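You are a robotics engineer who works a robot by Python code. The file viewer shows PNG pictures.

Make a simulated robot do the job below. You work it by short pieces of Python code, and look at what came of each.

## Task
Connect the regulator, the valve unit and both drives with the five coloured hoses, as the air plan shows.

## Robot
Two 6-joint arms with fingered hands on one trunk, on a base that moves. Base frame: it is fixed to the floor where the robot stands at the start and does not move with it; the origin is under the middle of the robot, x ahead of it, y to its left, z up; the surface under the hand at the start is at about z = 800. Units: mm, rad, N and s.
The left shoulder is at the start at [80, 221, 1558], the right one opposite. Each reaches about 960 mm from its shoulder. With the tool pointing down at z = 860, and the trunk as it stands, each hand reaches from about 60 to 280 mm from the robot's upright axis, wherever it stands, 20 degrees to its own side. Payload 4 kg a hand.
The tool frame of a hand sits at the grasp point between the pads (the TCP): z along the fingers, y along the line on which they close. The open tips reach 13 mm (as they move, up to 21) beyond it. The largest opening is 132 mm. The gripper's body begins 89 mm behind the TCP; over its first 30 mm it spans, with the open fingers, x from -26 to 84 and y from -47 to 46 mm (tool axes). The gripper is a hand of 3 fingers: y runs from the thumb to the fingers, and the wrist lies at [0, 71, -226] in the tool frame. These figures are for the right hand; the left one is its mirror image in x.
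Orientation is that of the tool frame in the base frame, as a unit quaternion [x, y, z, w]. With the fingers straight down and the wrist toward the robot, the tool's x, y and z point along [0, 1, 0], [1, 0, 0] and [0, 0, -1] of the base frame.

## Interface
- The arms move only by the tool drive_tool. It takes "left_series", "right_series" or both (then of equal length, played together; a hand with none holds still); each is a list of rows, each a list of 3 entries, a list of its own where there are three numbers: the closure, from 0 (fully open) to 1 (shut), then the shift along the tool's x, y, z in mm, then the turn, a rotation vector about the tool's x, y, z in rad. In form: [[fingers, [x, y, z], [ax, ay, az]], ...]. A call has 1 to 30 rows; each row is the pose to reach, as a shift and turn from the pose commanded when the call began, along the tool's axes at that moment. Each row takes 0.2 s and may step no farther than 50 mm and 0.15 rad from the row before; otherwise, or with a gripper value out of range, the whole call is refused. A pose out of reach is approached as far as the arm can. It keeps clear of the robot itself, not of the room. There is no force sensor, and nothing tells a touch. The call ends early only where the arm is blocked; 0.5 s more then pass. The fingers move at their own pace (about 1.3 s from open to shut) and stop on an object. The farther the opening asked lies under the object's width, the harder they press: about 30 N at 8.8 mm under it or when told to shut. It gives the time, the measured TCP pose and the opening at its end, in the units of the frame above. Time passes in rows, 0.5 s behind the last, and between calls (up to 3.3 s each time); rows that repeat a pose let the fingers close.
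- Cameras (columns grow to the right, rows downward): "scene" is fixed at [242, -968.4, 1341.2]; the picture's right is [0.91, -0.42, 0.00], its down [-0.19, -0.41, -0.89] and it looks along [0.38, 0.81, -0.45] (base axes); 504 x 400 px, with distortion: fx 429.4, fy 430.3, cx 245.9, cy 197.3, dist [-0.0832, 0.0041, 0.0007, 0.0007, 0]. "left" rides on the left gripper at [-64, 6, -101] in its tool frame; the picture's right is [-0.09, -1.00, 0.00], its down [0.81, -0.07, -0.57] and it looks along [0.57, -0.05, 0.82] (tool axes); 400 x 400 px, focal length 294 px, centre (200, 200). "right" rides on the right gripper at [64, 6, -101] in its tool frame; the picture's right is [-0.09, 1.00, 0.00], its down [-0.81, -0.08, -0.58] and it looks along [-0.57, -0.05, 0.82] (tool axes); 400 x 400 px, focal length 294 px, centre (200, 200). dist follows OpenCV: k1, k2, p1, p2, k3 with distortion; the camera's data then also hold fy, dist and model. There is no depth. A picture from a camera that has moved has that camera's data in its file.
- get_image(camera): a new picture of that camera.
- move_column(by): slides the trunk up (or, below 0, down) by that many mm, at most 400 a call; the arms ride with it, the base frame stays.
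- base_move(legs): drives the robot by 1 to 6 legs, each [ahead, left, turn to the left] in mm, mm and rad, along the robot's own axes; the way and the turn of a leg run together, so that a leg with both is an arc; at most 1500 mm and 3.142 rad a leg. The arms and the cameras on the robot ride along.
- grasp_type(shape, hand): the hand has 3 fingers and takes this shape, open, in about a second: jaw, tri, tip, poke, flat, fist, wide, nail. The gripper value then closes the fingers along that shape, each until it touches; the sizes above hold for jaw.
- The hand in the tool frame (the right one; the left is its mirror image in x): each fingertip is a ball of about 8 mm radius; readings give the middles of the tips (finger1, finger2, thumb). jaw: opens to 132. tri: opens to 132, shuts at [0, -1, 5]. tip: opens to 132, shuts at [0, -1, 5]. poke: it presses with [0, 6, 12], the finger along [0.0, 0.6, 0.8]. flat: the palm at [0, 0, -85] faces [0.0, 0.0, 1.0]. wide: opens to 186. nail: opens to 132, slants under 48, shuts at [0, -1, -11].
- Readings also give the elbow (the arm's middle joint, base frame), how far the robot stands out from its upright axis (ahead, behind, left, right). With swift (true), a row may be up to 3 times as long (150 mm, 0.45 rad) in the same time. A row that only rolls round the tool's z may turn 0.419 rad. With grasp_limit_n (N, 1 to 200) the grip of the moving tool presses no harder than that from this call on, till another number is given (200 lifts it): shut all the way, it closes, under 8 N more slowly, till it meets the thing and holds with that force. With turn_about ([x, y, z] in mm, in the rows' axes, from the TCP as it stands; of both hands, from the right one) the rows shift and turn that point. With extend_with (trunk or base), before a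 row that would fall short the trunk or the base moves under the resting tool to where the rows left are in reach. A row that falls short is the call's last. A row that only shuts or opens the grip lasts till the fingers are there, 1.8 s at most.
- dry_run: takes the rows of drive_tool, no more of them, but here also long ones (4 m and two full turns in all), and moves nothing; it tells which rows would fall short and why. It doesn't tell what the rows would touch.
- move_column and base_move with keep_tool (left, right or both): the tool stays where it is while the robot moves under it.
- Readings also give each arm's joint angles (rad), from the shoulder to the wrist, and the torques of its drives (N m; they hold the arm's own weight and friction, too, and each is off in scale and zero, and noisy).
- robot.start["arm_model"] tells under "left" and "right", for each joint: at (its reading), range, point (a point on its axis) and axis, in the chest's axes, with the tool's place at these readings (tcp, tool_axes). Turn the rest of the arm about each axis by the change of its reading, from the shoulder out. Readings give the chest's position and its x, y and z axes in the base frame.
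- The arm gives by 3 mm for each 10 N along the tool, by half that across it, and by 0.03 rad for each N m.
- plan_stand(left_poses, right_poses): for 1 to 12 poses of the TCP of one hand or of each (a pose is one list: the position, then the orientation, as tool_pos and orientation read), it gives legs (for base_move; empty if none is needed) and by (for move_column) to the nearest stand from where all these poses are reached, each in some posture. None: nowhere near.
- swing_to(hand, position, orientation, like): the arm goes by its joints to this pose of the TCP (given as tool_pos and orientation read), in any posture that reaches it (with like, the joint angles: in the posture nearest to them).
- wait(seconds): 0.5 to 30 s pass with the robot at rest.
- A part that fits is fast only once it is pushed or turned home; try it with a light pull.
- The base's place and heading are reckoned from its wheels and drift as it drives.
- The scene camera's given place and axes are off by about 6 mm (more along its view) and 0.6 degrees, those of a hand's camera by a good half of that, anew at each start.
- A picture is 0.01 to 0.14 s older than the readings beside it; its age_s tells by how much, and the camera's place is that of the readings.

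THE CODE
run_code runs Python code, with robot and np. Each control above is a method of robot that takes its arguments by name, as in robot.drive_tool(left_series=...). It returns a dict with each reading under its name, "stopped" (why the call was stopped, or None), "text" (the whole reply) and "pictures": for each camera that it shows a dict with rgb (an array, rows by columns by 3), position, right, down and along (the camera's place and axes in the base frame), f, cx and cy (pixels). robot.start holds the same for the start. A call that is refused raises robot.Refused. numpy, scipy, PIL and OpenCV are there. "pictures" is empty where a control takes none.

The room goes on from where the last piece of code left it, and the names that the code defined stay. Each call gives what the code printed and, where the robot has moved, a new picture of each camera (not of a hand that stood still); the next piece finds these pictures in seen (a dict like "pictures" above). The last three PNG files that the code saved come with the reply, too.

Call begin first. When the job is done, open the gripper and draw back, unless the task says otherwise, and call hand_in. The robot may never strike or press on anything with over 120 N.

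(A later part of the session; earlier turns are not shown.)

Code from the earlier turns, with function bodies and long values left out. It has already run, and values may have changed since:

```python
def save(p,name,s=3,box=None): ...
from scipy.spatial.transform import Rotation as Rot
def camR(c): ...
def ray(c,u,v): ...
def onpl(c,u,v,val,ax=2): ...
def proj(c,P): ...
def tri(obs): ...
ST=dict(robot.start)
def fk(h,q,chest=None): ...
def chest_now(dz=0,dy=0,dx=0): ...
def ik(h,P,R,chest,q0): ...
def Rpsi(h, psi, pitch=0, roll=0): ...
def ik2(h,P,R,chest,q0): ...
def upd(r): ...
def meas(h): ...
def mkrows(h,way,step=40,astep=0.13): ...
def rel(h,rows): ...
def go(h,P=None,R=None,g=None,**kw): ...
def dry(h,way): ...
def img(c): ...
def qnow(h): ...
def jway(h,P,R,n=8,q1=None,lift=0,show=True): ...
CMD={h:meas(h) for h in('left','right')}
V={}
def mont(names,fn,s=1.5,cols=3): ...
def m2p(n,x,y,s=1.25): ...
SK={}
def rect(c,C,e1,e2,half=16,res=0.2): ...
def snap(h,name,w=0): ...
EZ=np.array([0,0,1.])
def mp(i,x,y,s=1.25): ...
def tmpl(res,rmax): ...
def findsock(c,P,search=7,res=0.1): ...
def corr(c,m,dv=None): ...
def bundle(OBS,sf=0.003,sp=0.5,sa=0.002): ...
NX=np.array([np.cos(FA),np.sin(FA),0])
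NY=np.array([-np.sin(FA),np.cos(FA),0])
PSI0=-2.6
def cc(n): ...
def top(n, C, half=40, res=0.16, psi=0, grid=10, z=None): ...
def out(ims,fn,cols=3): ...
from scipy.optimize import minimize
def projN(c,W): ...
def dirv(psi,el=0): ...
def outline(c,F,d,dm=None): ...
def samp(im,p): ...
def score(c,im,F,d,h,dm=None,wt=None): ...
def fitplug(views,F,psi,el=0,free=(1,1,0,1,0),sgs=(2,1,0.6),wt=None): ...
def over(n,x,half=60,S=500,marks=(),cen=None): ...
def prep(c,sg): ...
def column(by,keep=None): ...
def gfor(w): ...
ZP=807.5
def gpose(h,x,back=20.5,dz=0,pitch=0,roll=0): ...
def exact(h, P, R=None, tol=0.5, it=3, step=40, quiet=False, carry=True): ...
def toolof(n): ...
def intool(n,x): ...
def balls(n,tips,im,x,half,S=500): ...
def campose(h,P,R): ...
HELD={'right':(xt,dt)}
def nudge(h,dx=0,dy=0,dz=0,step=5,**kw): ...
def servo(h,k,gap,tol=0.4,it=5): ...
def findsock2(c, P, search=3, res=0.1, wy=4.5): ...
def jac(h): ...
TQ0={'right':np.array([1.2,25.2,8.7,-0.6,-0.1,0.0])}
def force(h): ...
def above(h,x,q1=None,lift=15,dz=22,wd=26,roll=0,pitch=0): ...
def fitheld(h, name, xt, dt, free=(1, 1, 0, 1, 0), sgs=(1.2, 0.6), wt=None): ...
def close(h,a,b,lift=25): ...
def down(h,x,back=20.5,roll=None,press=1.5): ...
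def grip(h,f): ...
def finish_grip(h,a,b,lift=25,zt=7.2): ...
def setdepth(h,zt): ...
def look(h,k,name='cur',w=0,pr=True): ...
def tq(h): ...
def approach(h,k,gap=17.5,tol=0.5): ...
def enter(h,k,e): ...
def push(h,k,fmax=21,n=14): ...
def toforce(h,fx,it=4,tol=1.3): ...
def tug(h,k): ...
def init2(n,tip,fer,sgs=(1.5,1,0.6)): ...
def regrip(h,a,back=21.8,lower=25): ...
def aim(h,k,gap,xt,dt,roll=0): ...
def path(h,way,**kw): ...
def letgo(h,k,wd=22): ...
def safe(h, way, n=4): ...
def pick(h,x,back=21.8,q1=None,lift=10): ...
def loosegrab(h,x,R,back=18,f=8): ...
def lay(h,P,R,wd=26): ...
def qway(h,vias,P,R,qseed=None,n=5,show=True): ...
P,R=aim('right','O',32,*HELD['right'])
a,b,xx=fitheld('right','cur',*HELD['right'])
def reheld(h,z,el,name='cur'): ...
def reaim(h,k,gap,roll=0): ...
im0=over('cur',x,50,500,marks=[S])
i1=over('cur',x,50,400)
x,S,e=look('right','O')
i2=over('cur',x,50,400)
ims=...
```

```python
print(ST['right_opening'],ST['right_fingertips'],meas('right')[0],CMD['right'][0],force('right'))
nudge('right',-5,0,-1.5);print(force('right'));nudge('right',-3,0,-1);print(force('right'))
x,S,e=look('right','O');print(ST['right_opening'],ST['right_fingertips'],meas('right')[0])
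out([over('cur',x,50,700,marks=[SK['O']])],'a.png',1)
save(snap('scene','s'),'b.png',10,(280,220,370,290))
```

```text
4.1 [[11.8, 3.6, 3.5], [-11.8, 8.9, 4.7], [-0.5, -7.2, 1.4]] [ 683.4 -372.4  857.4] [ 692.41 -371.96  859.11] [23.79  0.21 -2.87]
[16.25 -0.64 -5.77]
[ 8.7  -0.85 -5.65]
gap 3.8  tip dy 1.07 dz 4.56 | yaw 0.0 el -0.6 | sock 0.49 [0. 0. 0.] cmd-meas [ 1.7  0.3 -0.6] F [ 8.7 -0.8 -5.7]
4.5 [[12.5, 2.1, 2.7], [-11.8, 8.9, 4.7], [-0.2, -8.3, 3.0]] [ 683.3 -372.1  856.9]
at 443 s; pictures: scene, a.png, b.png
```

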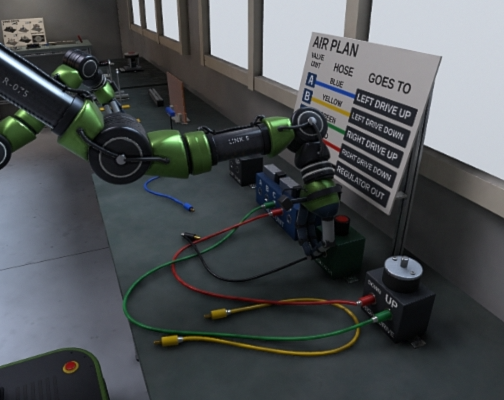

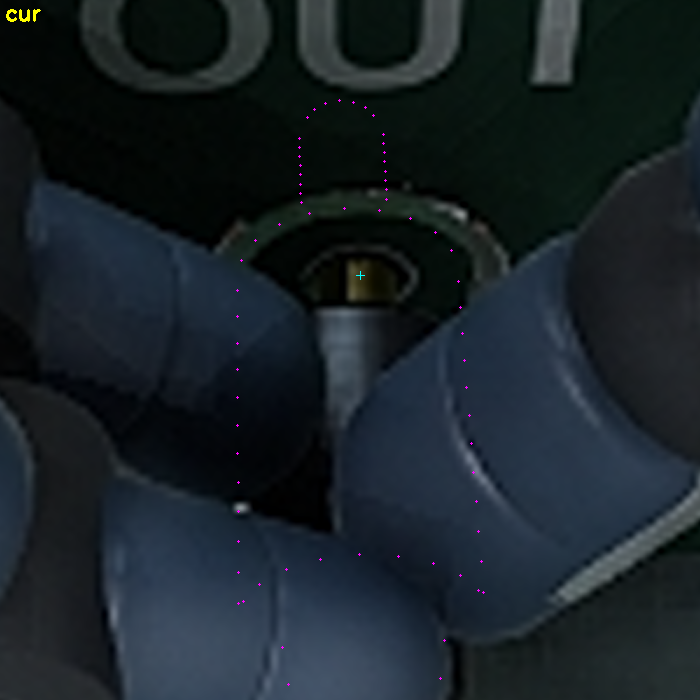

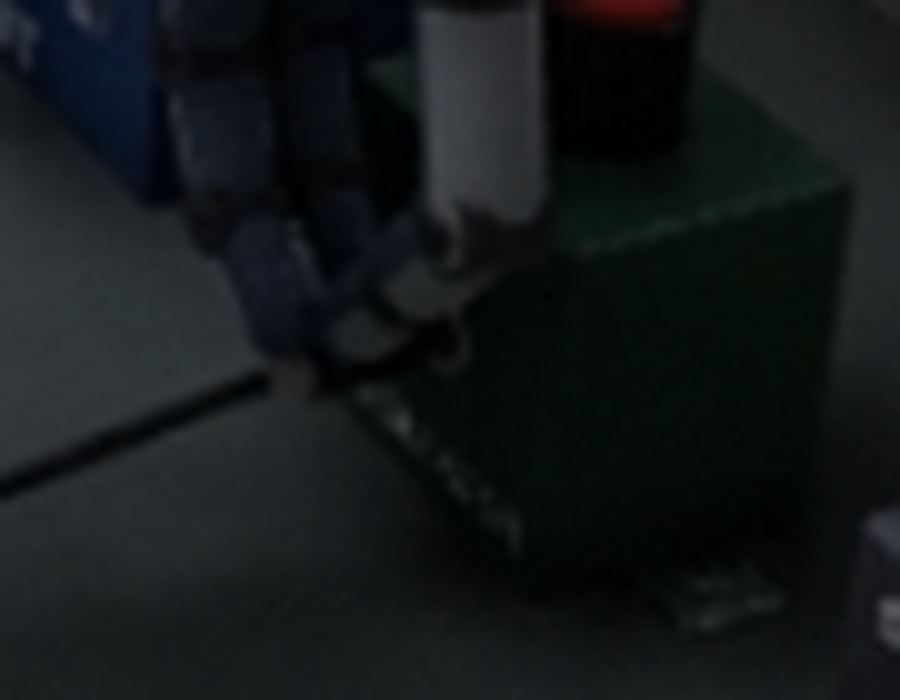

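```python
nudge('right',-3,0,1.0);print(force('right'))
go('right',g=gfor(23),quiet=True);go('right',quiet=True);print(force('right'),meas('right')[0],CMD['right'][0])
snap('right','cur',0.5);c=cc('cur')
C,s=findsock2(c,SK['O']);print(C-SK['O'],s)
# the pin lies in the hole: fit only gap, yaw and pitch about the hole's mouth
def fitseat(name,S,gap=8,el=3):
    c=cc(name);x=np.array([gap,0,el],float)
    mk=lambda z:(S-dirv(PSI0+z[1],z[2])*z[0],dirv(PSI0+z[1],z[2]))
    for sg in(1.2,0.6):
        im=prep(c,sg);x=minimize(lambda z:-score(c,im,*mk(z),max(sg,.8),None,dict(t=0,p=0.3)),x,method='Nelder-Mead',options=dict(initial_simplex=x+np.vstack([np.zeros(3),np.diag([1,2,2])]))).x
    print('gap,yaw,el',x);return np.r_[mk(x)[0],PSI0+x[1],x[2]]
x=fitseat('cur',C);print(intool('cur',x))
out([over('cur',x,60,700,marks=[C])],'a.png',1)
```

```text
[ 2.94  0.25 -2.85]
[-0.05  0.29  0.26] [ 682.  -371.6  856.5] [ 681.42 -371.46  857.61]
[-0.02 -0.4  -2.9 ] 0.6357568502426147
gap,yaw,el [ 5.75 -1.76  9.66]
(array([-22.39,  -2.7 ,  14.86]), array([-0.98, -0.08, -0.2 ]))
at 445 s; pictures: scene, right, a.png
```

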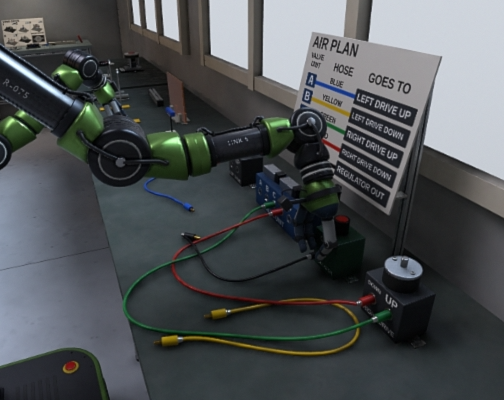

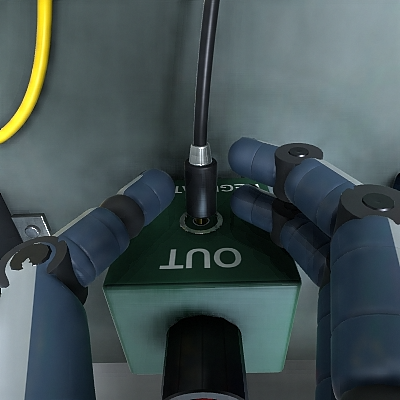

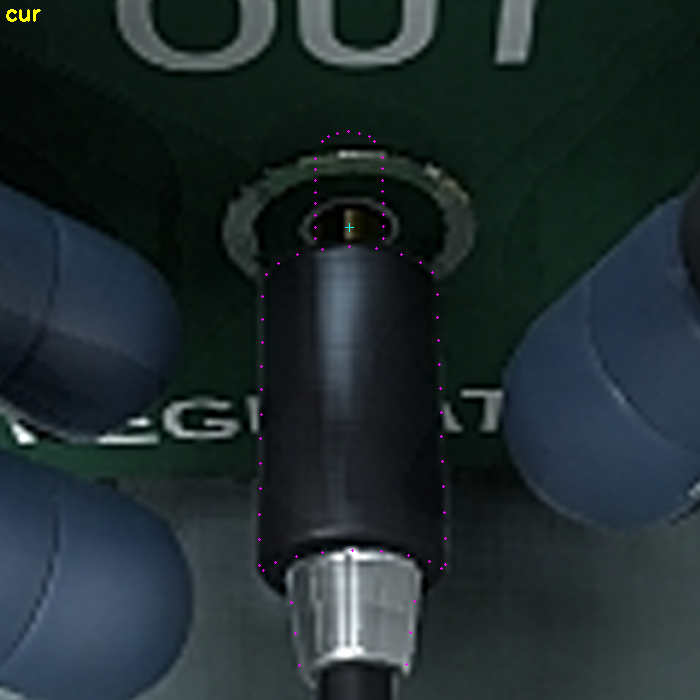

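```python
R=Rpsi('right',PSI0+2,5,3);P=SK['O']-NX*28.5+NY*0.6;P[2]=847.5
exact('right',P,R,step=4,it=1,tol=0.8)
snap('right','cur',0.5);V['cur']['position']+=(meas('right')[0]-toolof('cur')[0])*0.5;c=cc('cur')
C,s=findsock2(c,SK['O']);print(C-SK['O'],s)
x=fitseat('cur',C,6,7);print(intool('cur',x))
out([over('cur',x,60,700,marks=[C])],'a.png',1)
```

```text
right at [ 679.3 -372.   846.9] err [ 0.16  0.65 -0.6 ] deg [-0.44  0.21 -0.2 ] cmdoff [ 1.35  0.9  -0.53] open 22.8
[-0.01 -0.2  -0.1 ] 0.6859341263771057
gap,yaw,el [ 4.55 -1.86 10.99]
(array([-23.26,  -2.61,   3.98]), array([-0.99, -0.05, -0.11]))
at 447 s; pictures: scene, right, a.png
```

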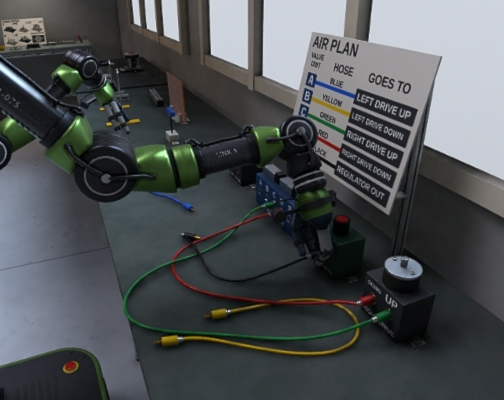

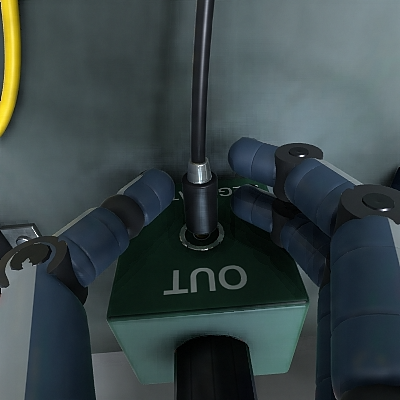

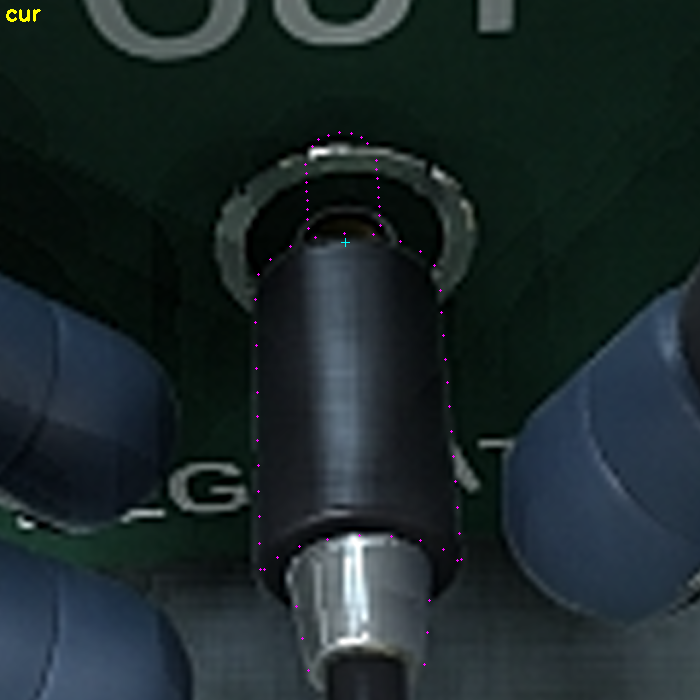

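```python
nudge('right',0.8,-1.0,-1.5);TQ0['right']=tq('right')
for f in(6,12,20): grip('right',f);print(force('right'))
snap('right','cur',0.5);V['cur']['position']+=(meas('right')[0]-toolof('cur')[0])*0.5
C,s=findsock2(cc('cur'),SK['O']);print(C-SK['O'],s)
x=fitseat('cur',C,5,8);HELD['right']=intool('cur',x);print(HELD['right'])
out([balls('cur',ST['right_fingertips'],over('cur',x,60,700,marks=[C]),x,60,700)],'a.png',1)
```

```text
grip 6 6.2 [[12.2, 10.6, 5.3], [-11.7, 11.7, 5.6], [-0.3, -13.4, 4.4]] [ 680.2 -371.8  845.4]
[-0.35 -0.24  0.85]
grip 12 7.2 [[11.1, 9.5, 4.3], [-11.7, 11.7, 5.6], [0.5, -11.8, 3.5]] [ 680.2 -372.2  845.2]
[1.45 0.34 2.08]
grip 20 7.3 [[11.9, 7.7, 3.7], [-11.4, 10.8, 6.1], [-0.1, -10.3, 1.8]] [ 680.3 -374.2  843.4]
[2.11 1.14 3.38]
[-0.04 -0.8   0.4 ] 0.5505706071853638
gap,yaw,el [ 4.28 -5.3   3.2 ]
(array([-22.51,  -0.53,  -0.06]), array([-0.99, -0.12,  0.02]))
at 452 s; pictures: scene, right, a.png
```

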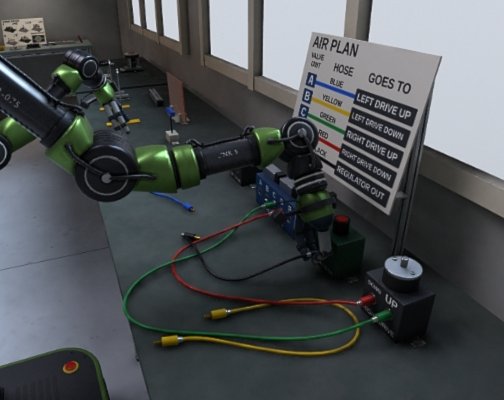

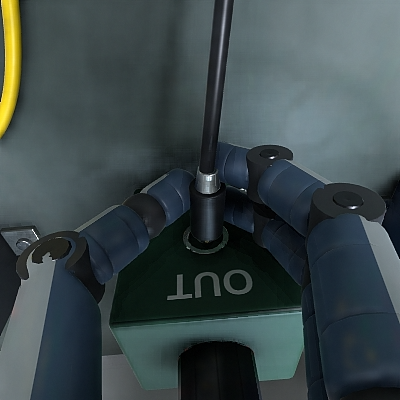

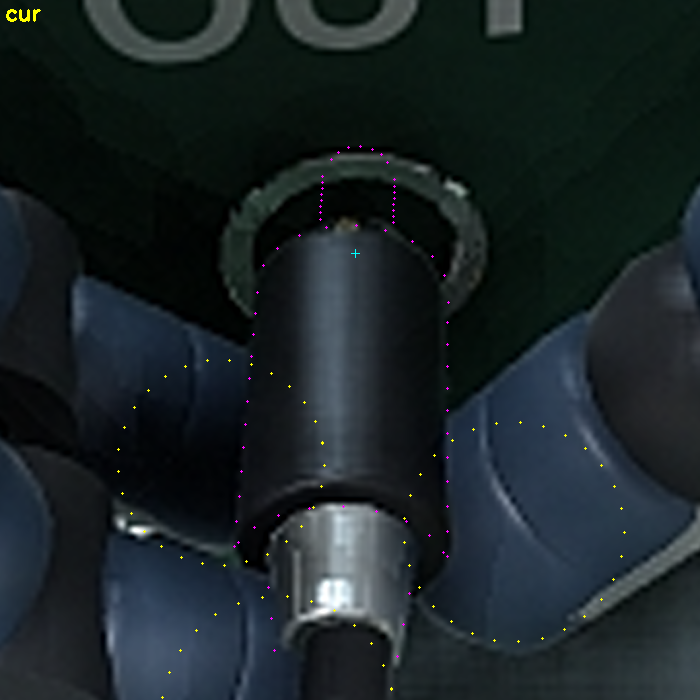

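```python
go('right',g=gfor(22),quiet=True);go('right',quiet=True)
R=Rpsi('right',PSI0+3.5,2,3);go('right',CMD['right'][0]+[0,0.5,4.0],R,step=3);TQ0['right']=tq('right')
def seatlook(h,k,gap=5,el=5,name='cur'):
    snap(h,name,0.5);V[name]['position']+=(meas(h)[0]-toolof(name)[0])*0.5
    C,s=findsock2(cc(name),SK[k],wy=6);print('sock',C-SK[k],s)
    x=fitseat(name,C,gap,el);print('in tool',intool(name,x));return x,C
x,C=seatlook('right','O');i1=over('cur',x,60,600,marks=[C])
grip('right',6);grip('right',12);print(force('right'))
x,C=seatlook('right','O');HELD['right']=intool('cur',x)
out([i1,balls('cur',ST['right_fingertips'],over('cur',x,60,600,marks=[C]),x,60,600)],'a.png',2)
```

```text
right at [ 679.6 -371.6  847.6] err [-1.65  0.69 -1.87] deg [-0.38  0.26 -0.27] open 22.9 q [ 0.15  0.64  0.    1.06 -0.64 -1.55 -1.75]
sock [ 0.02  0.4  -1.4 ] 0.6665121912956238
gap,yaw,el [ 4.6  -3.7   5.63]
in tool (array([-22.58,  -2.39,   5.66]), array([-0.99, -0.11, -0.07]))
grip 6 9.2 [[11.8, 11.1, 4.7], [-12.0, 13.3, 5.1], [0.0, -14.5, 4.3]] [ 679.5 -372.   847.9]
grip 12 10.3 [[11.8, 11.1, 4.7], [-12.2, 12.4, 5.3], [0.8, -12.9, 2.8]] [ 679.5 -372.1  847.7]
[0.93 1.3  0.91]
sock [ 0.02  0.4  -1.3 ] 0.69575434923172
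gap,yaw,el [ 4.46 -3.93  6.13]
in tool (array([-22.76,  -2.26,   5.26]), array([-0.99, -0.12, -0.08]))
at 457 s; pictures: scene, right, a.png
```

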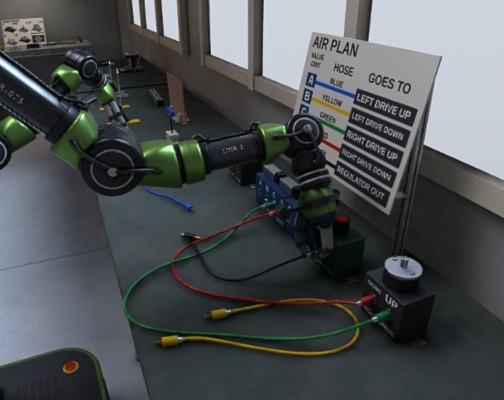

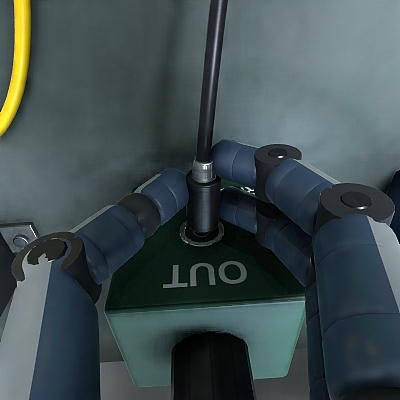

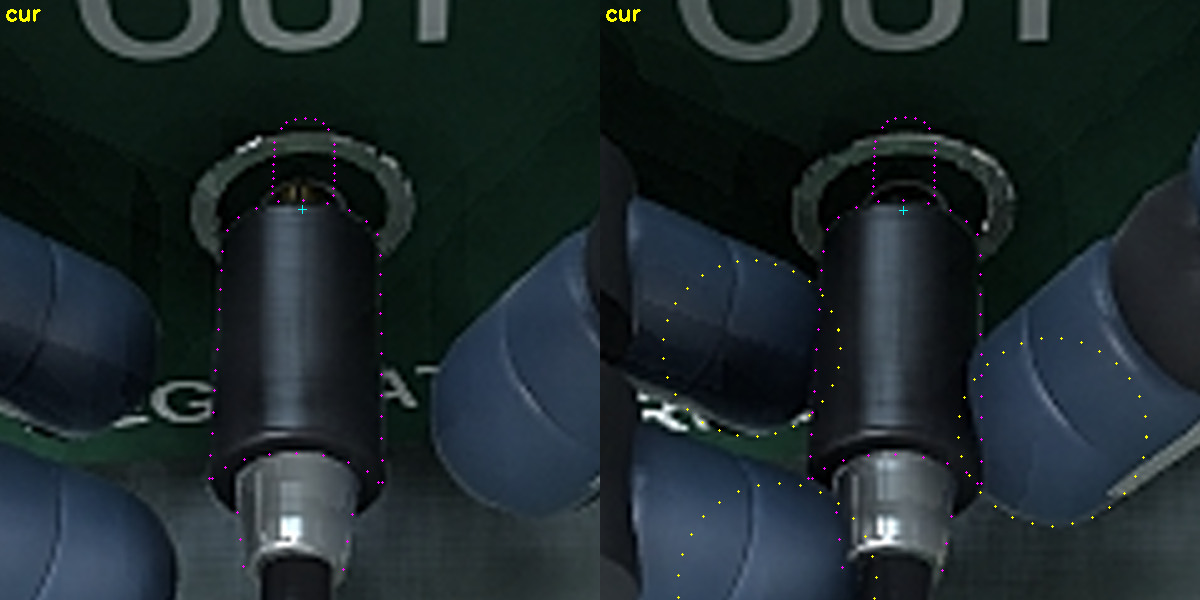

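```python
grip('right',20)
Q=Rot.from_rotvec(EZ*np.radians(3.5)).as_matrix()@Rot.from_rotvec(NY*np.radians(3.5)).as_matrix()
piv=SK['O']+(CMD['right'][0]-meas('right')[0])
go('right',piv+Q@(CMD['right'][0]-piv),Q@CMD['right'][1]);print(force('right'))
x,C=seatlook('right','O',5,2);HELD['right']=intool('cur',x)
def push(h,k,fmax=20,n=14,gf=None):
    if gf:go(h,g=1.0,grasp_limit_n=gf,quiet=True)
    F=force(h);ims=[];gaps=[];o0=ST[h+'_fingertips']
    for i in range(n):
        dz=np.clip(0.45-0.25*F[2],-0.8,0.8);dy=np.clip(-0.1*F[1],-0.4,0.4)
        nudge(h,2,dy,dz)
        x,S,e=look(h,k);F=force(h);ims.append(over('cur',x,50,400));gaps.append(e[0])
        t=np.array(ST[h+'_fingertips']);wd=(t[0,1]+t[1,1])/2-t[2,1]
        if wd<19.5:print('grip slipping',t);break
        if F[0]>fmax:break
        if len(gaps)>2 and max(gaps[-2:])<0.5 and F[0]>13:break
    return ims
ims=push('right','O');out(ims[-6:],'a.png',3)
```

```text
grip 20 10.6 [[12.3, 10.4, 4.6], [-12.2, 12.4, 5.3], [0.8, -12.9, 2.8]] [ 680.4 -372.5  847.5]
right at [ 681.5 -373.2  850.4] err [ 0.17  0.75 -0.73] deg [ 0.17  0.12 -0.24] open 10.5 q [ 0.15  0.67  0.    1.   -0.63 -1.54 -1.83]
[0.34 1.53 2.06]
sock [ 0.04  0.9  -0.3 ] 0.7224847078323364
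gap,yaw,el [ 4.28 -1.45  3.34]
in tool (array([-22.49,  -2.27,   4.2 ]), array([-0.99, -0.14, -0.09]))
gap 3.5  tip dy -0.02 dz 0.25 | yaw -1.4 el 3.3 | sock 0.74 [0. 0. 0.] cmd-meas [ 1.6 -0.4  0.8] F [4.6 0.3 2.1]
gap 3.9  tip dy -1.02 dz -0.13 | yaw -1.4 el 3.1 | sock 0.70 [0. 0. 0.] cmd-meas [4.1 0.4 1. ] F [8.8 0.4 1.8]
gap 2.7  tip dy -1.57 dz -0.69 | yaw -1.3 el 3.0 | sock 0.68 [0. 0. 0.] cmd-meas [4.9 0.9 1.5] F [13.   1.4  2. ]
gap 1.0  tip dy -0.73 dz -0.48 | yaw -1.4 el 2.8 | sock 0.66 [0. 0. 0.] cmd-meas [ 5.2 -0.2  1.1] F [14.3  1.   1.5]
gap 1.0  tip dy -1.03 dz -1.43 | yaw -1.5 el 2.9 | sock 0.65 [0. 0. 0.] cmd-meas [ 7.2 -0.1  2.1] F [15.8  0.8  2.2]
gap -2.6  tip dy -0.90 dz -2.14 | yaw -1.5 el 2.7 | sock 0.36 [0. 0. 0.] cmd-meas [ 5.6 -0.2  2.7] F [13.4  1.1  3.1]
gap -3.4  tip dy -0.51 dz -1.34 | yaw -1.5 el 2.8 | sock 0.36 [0. 0. 0.] cmd-meas [ 6.7 -0.8  1.6] F [16.8  0.6  2.9]
at 464 s; pictures: scene, right, a.png
```

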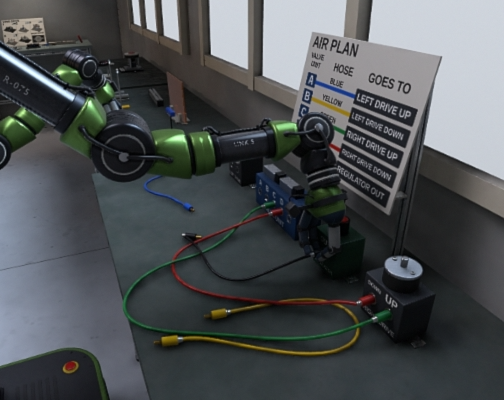

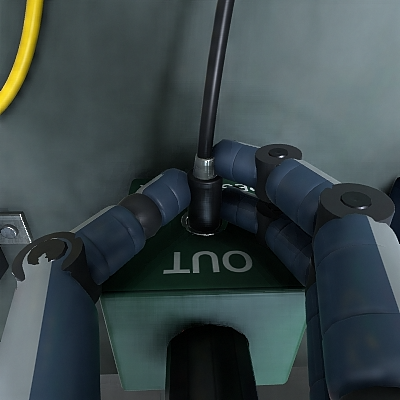

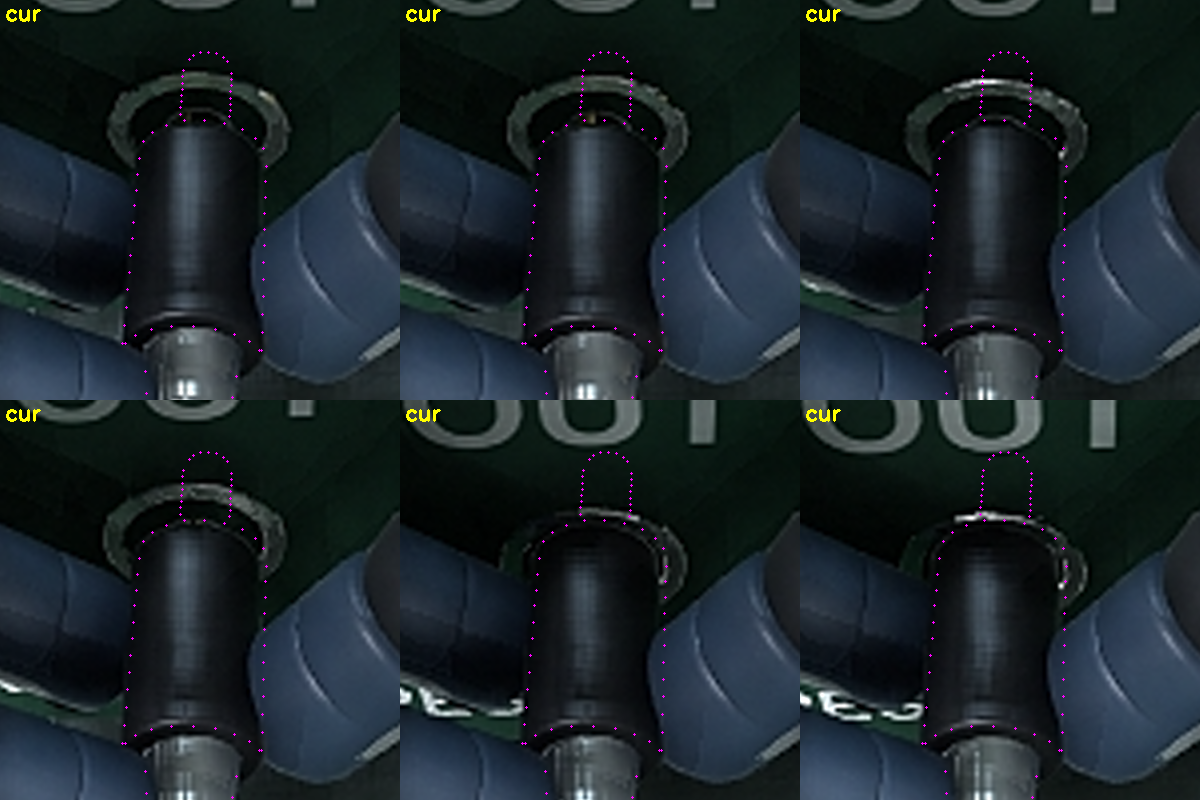

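```python
im,e=tug('right','O')
if e[0]<1.5: out([im,letgo('right','O')],'a.png',2)
go('right',[630,-350,900],step=30,quiet=True);go('right',g=0.3,quiet=True)
w=jway('right',[470,-210,920],Rpsi('right',25,5),show=False)
if safe('right',w): path('right',w);snap('right','kk3',0.5);save(V['kk3'],'b.png',2.5)
```

```text
neutral [-1.31  0.77  0.03]
pull [-4.52  0.95 -0.74]
gap -1.6  tip dy -0.97 dz -1.28 | yaw -1.4 el 3.6 | sock 0.43 [0. 0. 0.] cmd-meas [-1.9 -0.6 -1.3] F [-4.5  1.  -0.7]
seat [ 6.24 -1.3   0.34]
neutral [ 1.54 -0.85 -0.46]
seated gap -0.22502872734812654 [ 707.81 -374.55  845.77   -0.48    0.  ]
right at [ 469.4 -210.8  919.5] err [-0.6 -0.8 -0.5] deg [-0.2   0.14  0.09] open 92.6 q [-0.19  0.02  0.    2.16 -0.68 -1.83 -2.09]
at 477 s; pictures: scene, right, a.png, b.png
```

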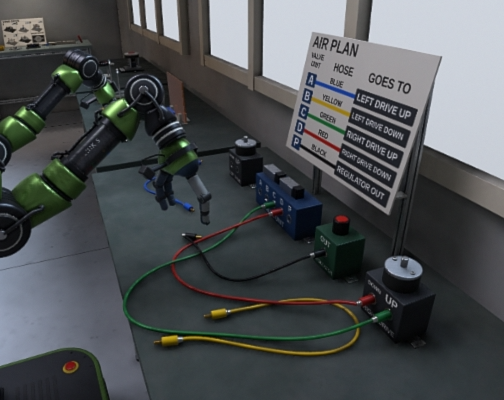

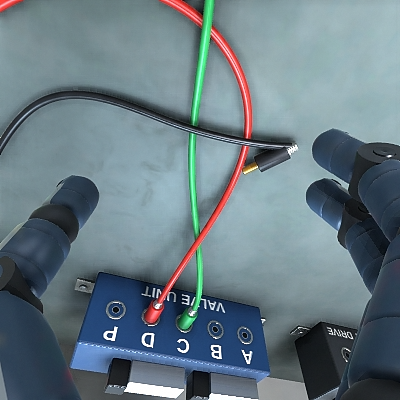

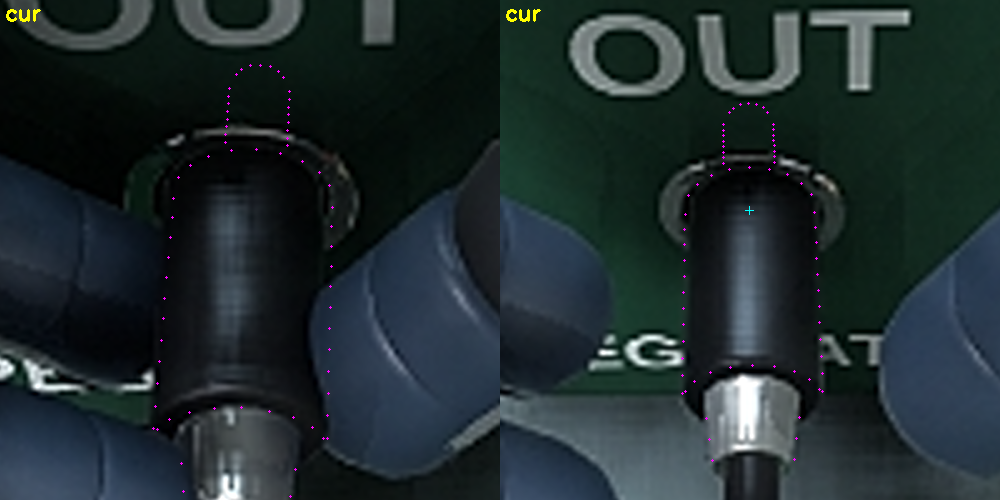

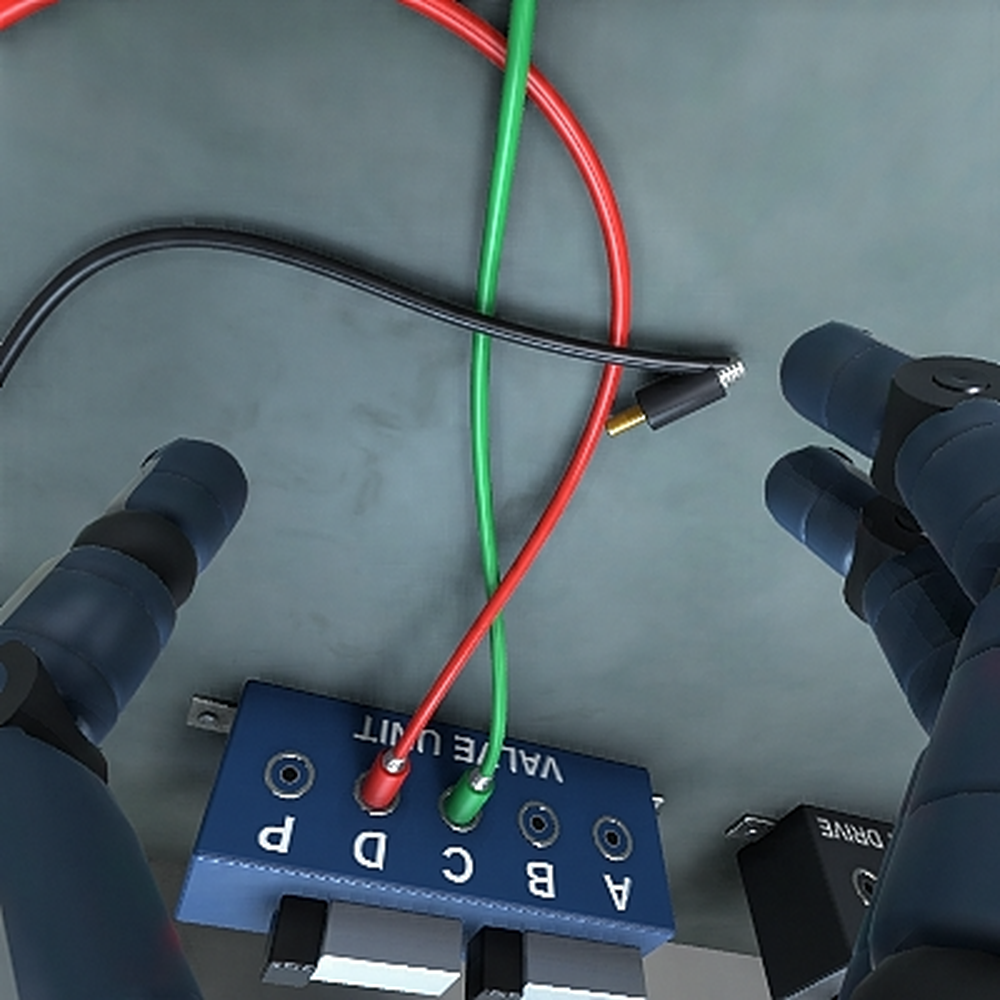

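```python
k2=init2('kk3',(243.5,172),(293,149),sgs=(1,0.6))
go('right',[490,-140,870],Rpsi('right',0,0));snap('right','kk4',0.5)
k2=fitplug(['kk4','kk3'],k2[:3],k2[3],free=(1,1,1,1,1),sgs=(1,0.6));print(k2)
out([top('kk4',[510,-130,807.5],70,0.2,0,10),top('kk3',[510,-130,807.5],70,0.2,0,10)],'a.png',2)
```

```text
plug [ 512.23 -145.46  807.5   -37.52    0.  ] len 45
STOP right None err [ -6.6 -27.2  18.3] [ 0.   -0.03  0.16]
t: 477.9
left_tool_pos: [469.7, 382.5, 938.8]
left_orientation: [0.968, -0.128, 0.214, 0.029]
left_opening: 131.5
left_shape: jaw
left_fingertips: [[-12.5, 73.8, 5.0], [12.0, 74.0, 4.2], [-0.3, -74.6, 4.1]]
left_joint angles: [0.405, -0.099, 0.0, 2.286, -0.312, -1.44, -2.157]
left_joint torques: [0.71, 5.77, -1.52, 7.26, -0.17, 0.73, -0.16]
left_elbow: [81.6, 220.9, 976.0]
right_tool_pos: [483.4, -167.2, 888.3]
right_orientation: [-0.082, 0.997, 0.001, 0.017]
right_opening: 92.6
right_shape: jaw
right_fingertips: [[11.8, 54.7, 5.2], [-12.2, 54.7, 5.1], [-0.2, -55.2, 4.1]]
right_joint angles: [
Traceback (most recent call last):
  File "code87", line 3, in <module>
    go('right',[490,-140,870],Rpsi('right',0,0));snap('right','kk4',0.5)
    ~~^^^^^^^^^^^^^^^^^^^^^^^^^^^^^^^^^^^^^^^^^^
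  File "code5", line 39, in go
    def go(h,P=None,R=None,g=None,**kw): return path(h,[(P,R,g)],**kw)
                                                ~~~~^^^^^^^^^^^^^^^^^^
  File "code52", line 4, in path
    if not _path(h,way,**kw): raise RuntimeError('move fell short')
                              ^^^^^^^^^^^^^^^^^^^^^^^^^^^^^^^^^^^^^
RuntimeError: move fell short
at 478 s; pictures: scene, right
```

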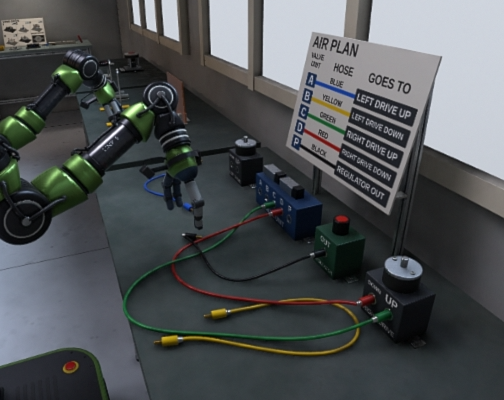

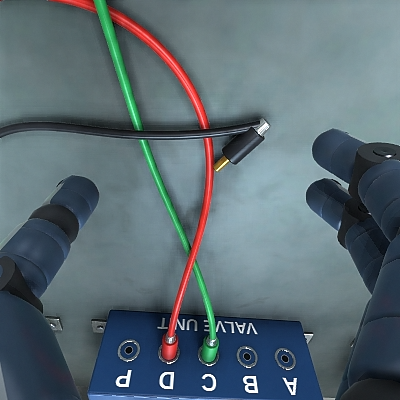

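```python
column(90,'right');snap('right','kk4',0.5)
k2=fitplug(['kk4','kk3'],k2[:3],k2[3],free=(1,1,1,1,1),sgs=(1,0.6));print(k2)
out([top('kk4',[510,-140,807.5],70,0.2,0,10),top('kk3',[510,-140,807.5],70,0.2,0,10)],'a.png',2)
```

```text
chest [2.5, 1.1, 1438.4] None [array([ 469.4,  382.9, 1028.2]), array([ 484. , -167.4,  888.5])]
[ 510.84 -146.64  809.43  -38.64    0.88]
at 480 s; pictures: scene, left, a.png
```

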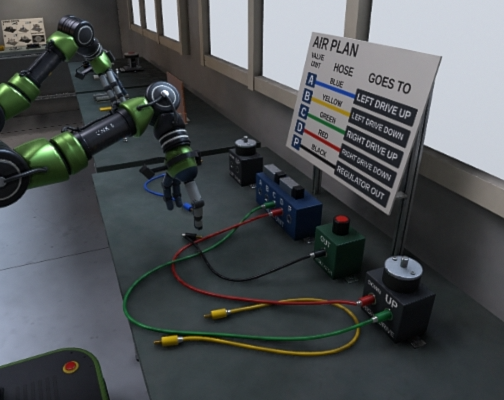

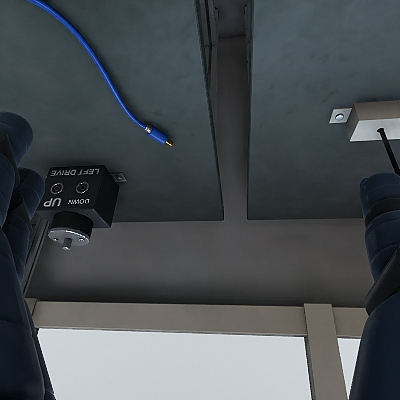

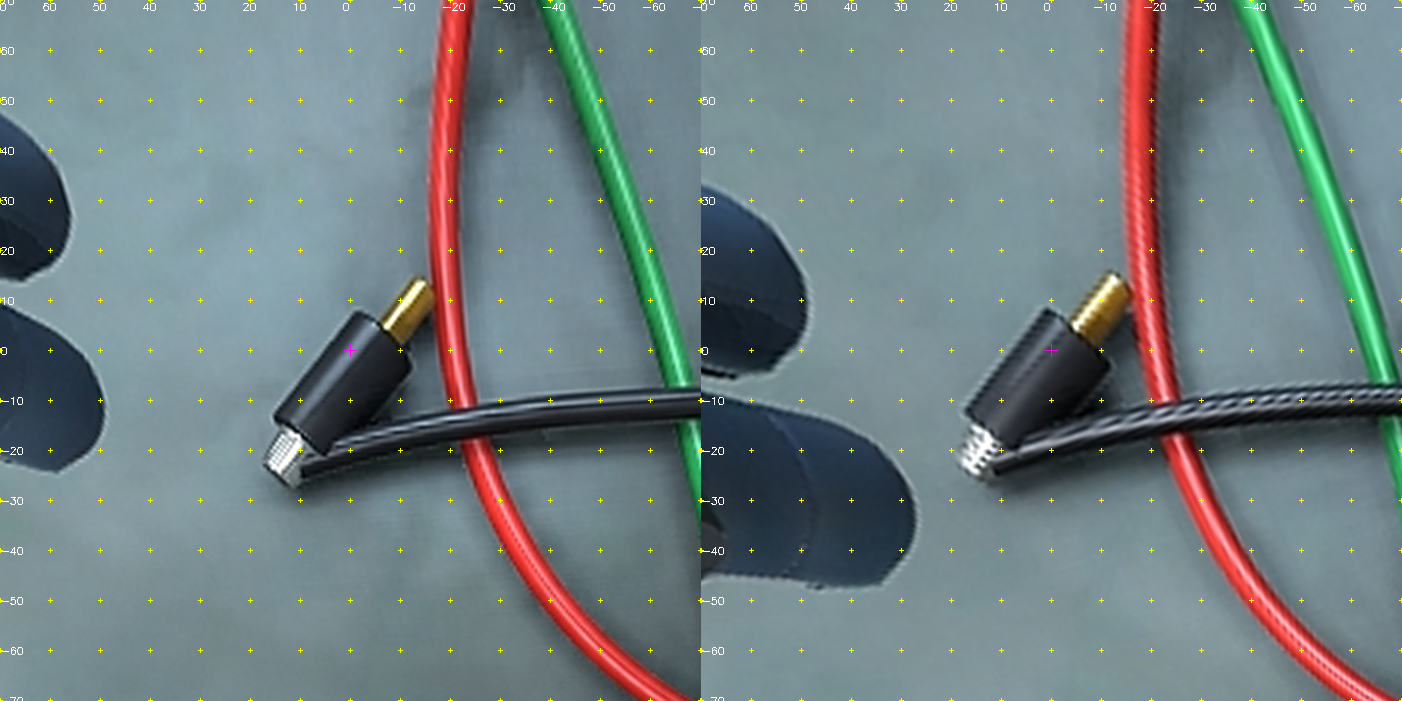

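```python
x=np.r_[511.5,-146,807.5,-38,0];R=Rpsi('right',-38,0,3);d=dirv(-38);l=np.array([-d[1],d[0],0])
P=x[:3]-d*18-l*2;P[2]=840
go('right',g=gfor(32),quiet=True)
w=[(P,R)]
for dz in(0,20,40,60):print(ik2('right',P,R,chest_now(dz),qnow('right')),ik2('right',P-[0,0,27],R,chest_now(dz),qnow('right'))[1])
```

```text
(array([-0.26,  0.2 ,  0.  ,  1.42, -0.42, -2.01, -0.79]), np.float64(28.24593694986186)) 12.375036598220845
(array([-0.27,  0.23,  0.  ,  1.34, -0.41, -2.01, -0.75]), np.float64(16.623301077310146)) 2.0933930454134048e-09
(array([-0.28,  0.26,  0.  ,  1.25, -0.4 , -2.01, -0.72]), np.float64(4.219761261853665)) 2.664029586748497e-13
(array([-0.28,  0.27,  0.  ,  1.17, -0.39, -1.97, -0.69]), np.float64(3.8723569447726514e-13)) 3.0393865512259447e-12
at 482 s; pictures: scene, right
```

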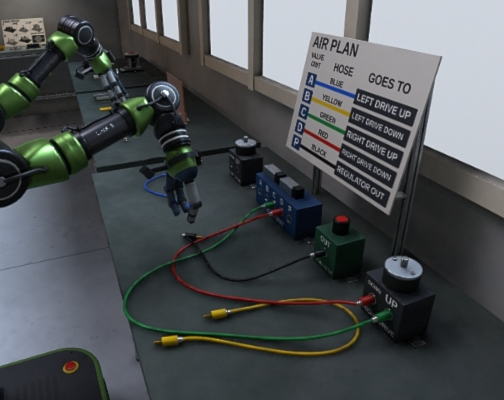

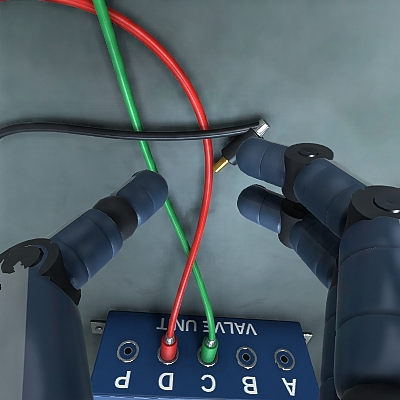

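```python
column(70,'right')
w=jway('right',P,R,show=False)
if safe('right',w):
    path('right',w,step=20);exact('right',P-[0,0,19],R,step=8,it=2,tol=0.9);snap('right','dn',0.5)
    x=fitplug(['dn'],x[:3],x[3],sgs=(1,0.6));print(x,intool('dn',x));out([over('dn',x,90,700)],'a.png',1)
```

```text
chest [3.0, 0.3, 1510.2] None [array([ 470.4,  384.5, 1097.3]), array([ 485.1, -166.3,  889.1])]
right at [ 495.5 -136.8  839.2] err [-0.58 -0.31 -0.8 ] deg [-0.17  0.12  0.19] open 32.2 q [-0.28  0.27  0.    1.15 -0.39 -1.94 -0.67]
right at [ 496.6 -137.4  822. ] err [ 0.52 -0.91  1.  ] deg [-0.14  0.22  0.3 ] cmdoff [0.74 0.77 0.26] open 32.2
[ 509.09 -147.97  807.5   -30.21    0.  ] (array([-18.4 ,  -0.65,  12.84]), array([-0.99,  0.13,  0.01]))
at 489 s; pictures: scene, right, left, a.png
```

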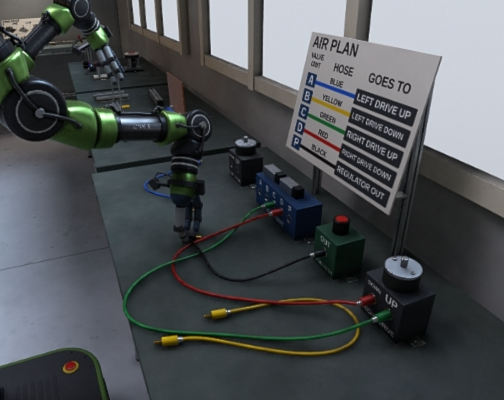

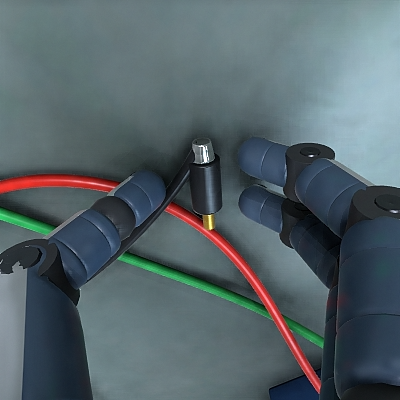

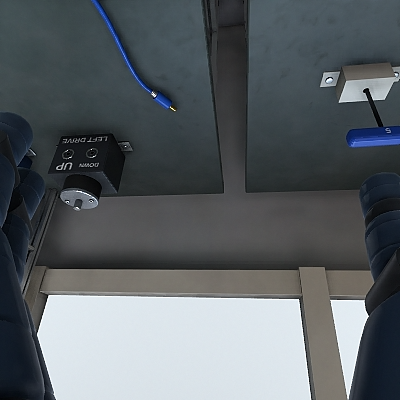

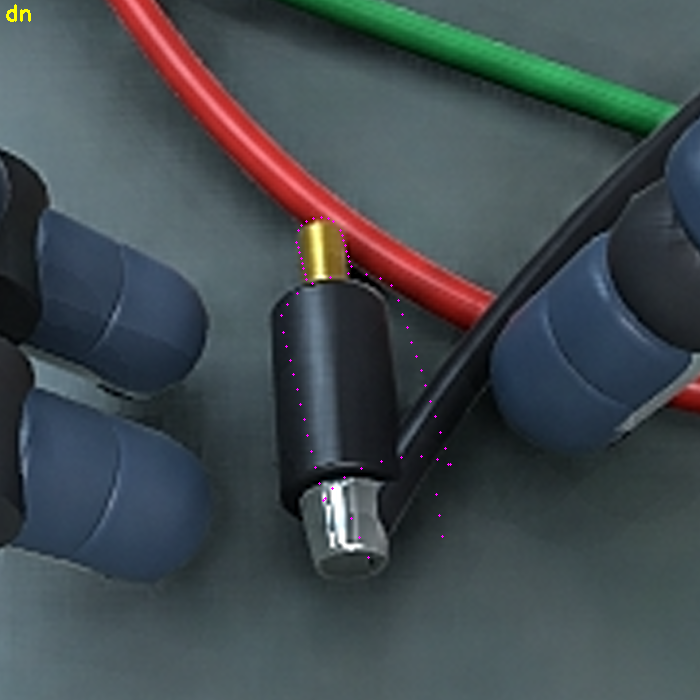

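```python
go('right',CMD['right'][0]+[0,0,-9],step=4);grip('right',5);snap('right','cur');i0=V['cur']['rgb']
go('right',CMD['right'][0]+[0,0,18],step=8);snap('right','cur');i1=V['cur']['rgb']
out([i0,i1],'a.png',2)
```

```text
right at [ 494.9 -136.1  815.1] err [-1.92 -0.37  2.84] deg [-0.46  0.34  0.19] open 33.7 q [-0.28  0.3   0.    1.03 -0.38 -1.86 -0.64]
grip 5 13.5 [[11.7, 15.9, 5.4], [-11.9, 16.1, 4.7], [-0.2, -13.5, 3.9]] [ 496.  -137.6  815.9]
right at [ 495.9 -137.5  830. ] err [-0.92 -1.77 -0.26] deg [-0.14  0.22  0.3 ] open 10.1 q [-0.28  0.28  0.    1.1  -0.39 -1.91 -0.66]
at 497 s; pictures: scene, right, a.png
```

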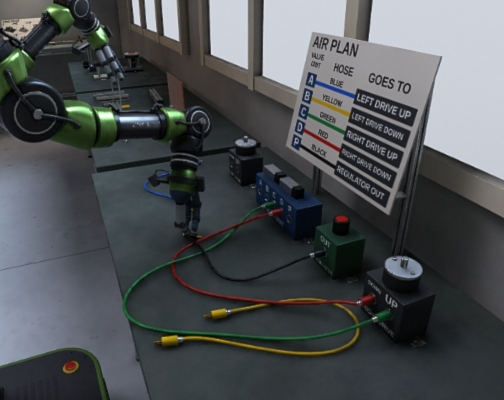

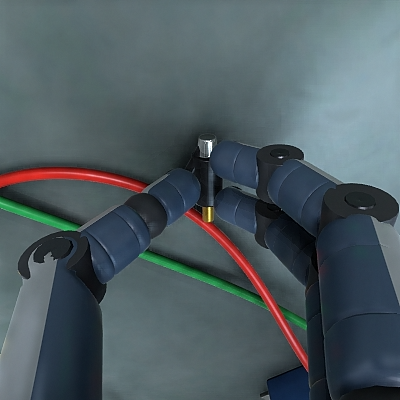

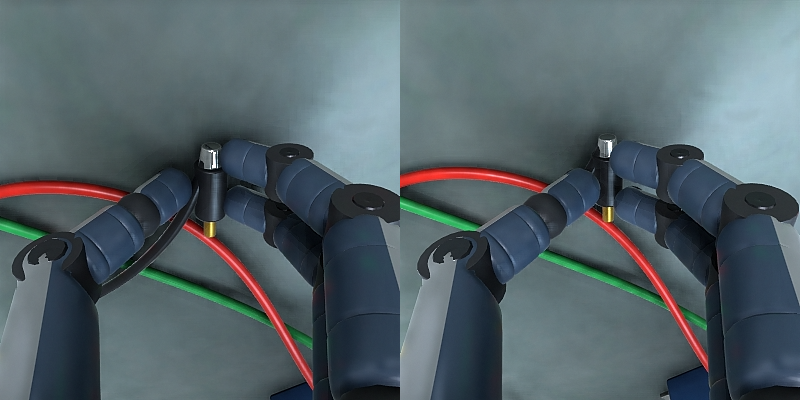

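```python
go('right',g=gfor(60),quiet=True);go('right',[492,-135,860],Rpsi('right',10,0,5),step=20);snap('right','kk5',0.5)
print(ST['right_fingertips'])
k2=fitplug(['kk5'],k2[:3]*[1,1,0]+[0,0,ZP],-38,sgs=(1.5,1,0.6));print(k2)
out([top('kk5',[510,-140,807.5],70,0.2,0,10),over('kk5',k2,80,701)],'a.png',2)
```

```text
right at [ 490.1 -135.4  858.4] err [-1.9 -0.4 -1.6] deg [-0.05  0.01  0.22] open 59.3 q [-0.33  0.12  0.    1.42 -0.6  -1.62 -1.42]
[[11.6, 37.7, 5.5], [-12.0, 38.1, 4.5], [0.5, -39.1, 3.9]]
[ 513.32 -145.99  807.5   -41.95    0.  ]
at 500 s; pictures: scene, right, a.png
```

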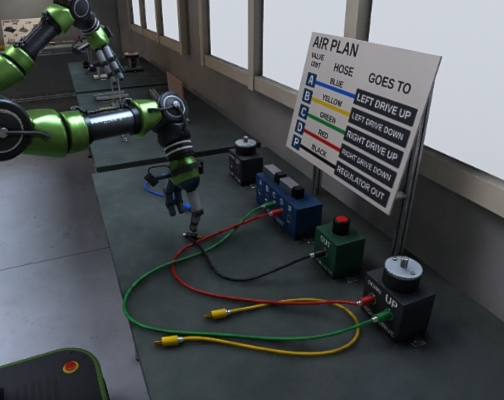

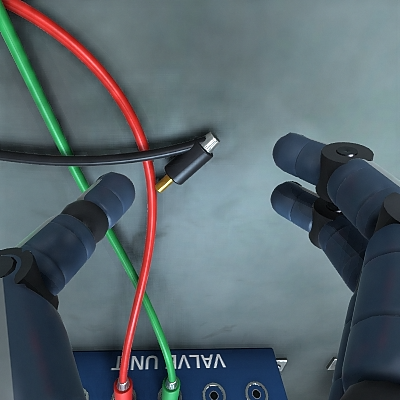

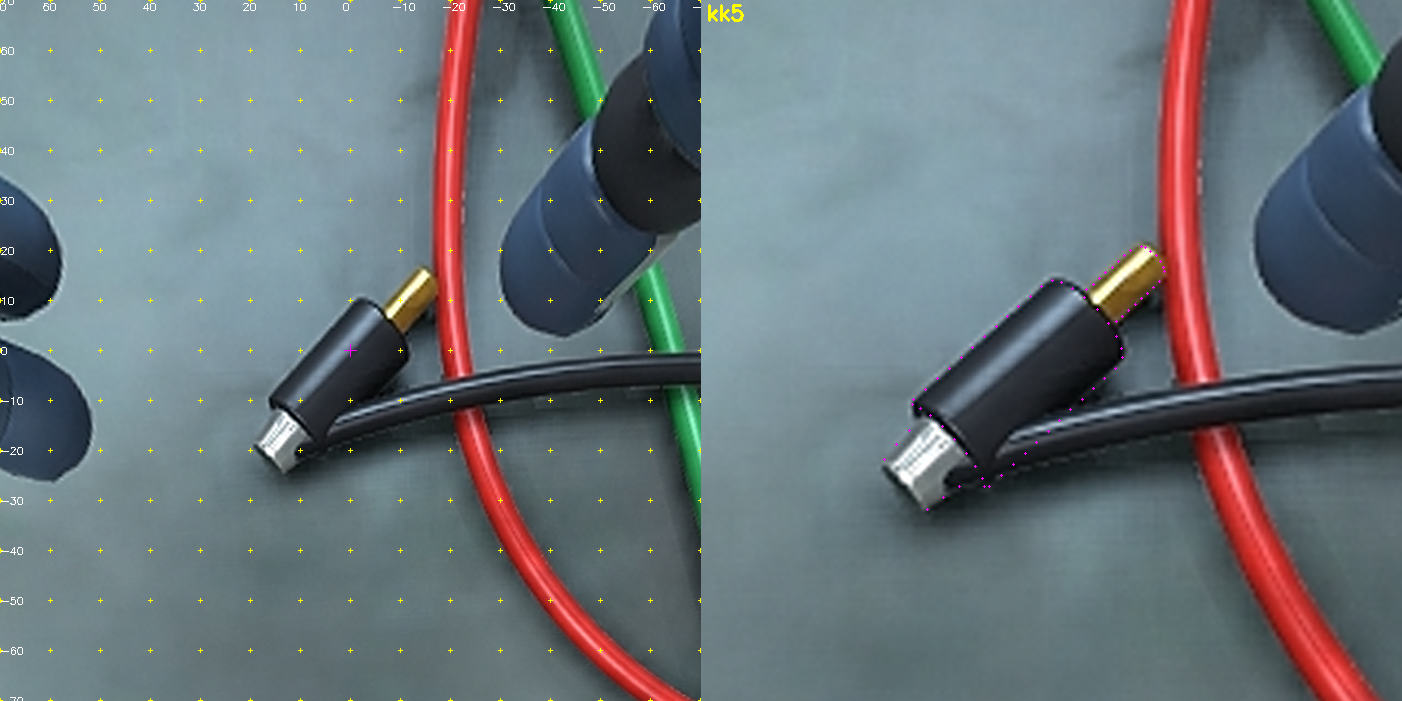

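```python
R=Rpsi('right',10,0,6);th=np.array([0.3,-39.1,3.8])
def at(p): return np.array(p,float)-R@th
exact('right',at([513,-159.5,828]),R,step=12,it=2,tol=0.9);off=CMD['right'][0]-at([513,-159.5,828])
pv=np.array([488,-124.])
pts=[[513,-159.5,816],[515,-154,813],[518,-149,810.5]]+[list(pv+38*np.array([np.cos(a),np.sin(a)]))+[810.5] for a in np.radians([-25,-10,5,20,35])]
path('right',[(at(p)+off,R) for p in pts[:3]],step=4);snap('right','cur');i0=V['cur']['rgb']
path('right',[(at(p)+off,R) for p in pts[3:]],step=5);snap('right','cur');i1=V['cur']['rgb']
go('right',CMD['right'][0]+[0,-3,35],step=10);snap('right','kk6',0.5)
out([i0,i1,V['kk6']['rgb']],'a.png',3)
```

```text
right at [ 507.4 -121.8  836.8] err [ 0.79 -0.26  0.93] deg [-0.36  0.02 -0.  ] cmdoff [1.54 1.58 0.19] open 59.3
right at [ 510.9 -113.   822. ] err [-2.25 -3.54  3.44] deg [-1.16 -0.04 -0.23] open 61.8 q [-0.36  0.23  0.    1.15 -0.6  -1.53 -1.31]
right at [515.8 -66.5 821.9] err [ 1.52 -3.83  3.34] deg [-1.34 -0.65  0.2 ] open 62.9 q [-0.45  0.29  0.    1.07 -0.6  -1.55 -1.22]
right at [514.5 -66.2 854.6] err [ 0.22 -0.53  1.04] deg [-0.27  0.25  0.12] open 59.2 q [-0.44  0.26  0.    1.22 -0.57 -1.64 -1.3 ]
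at 508 s; pictures: scene, right, a.png
```

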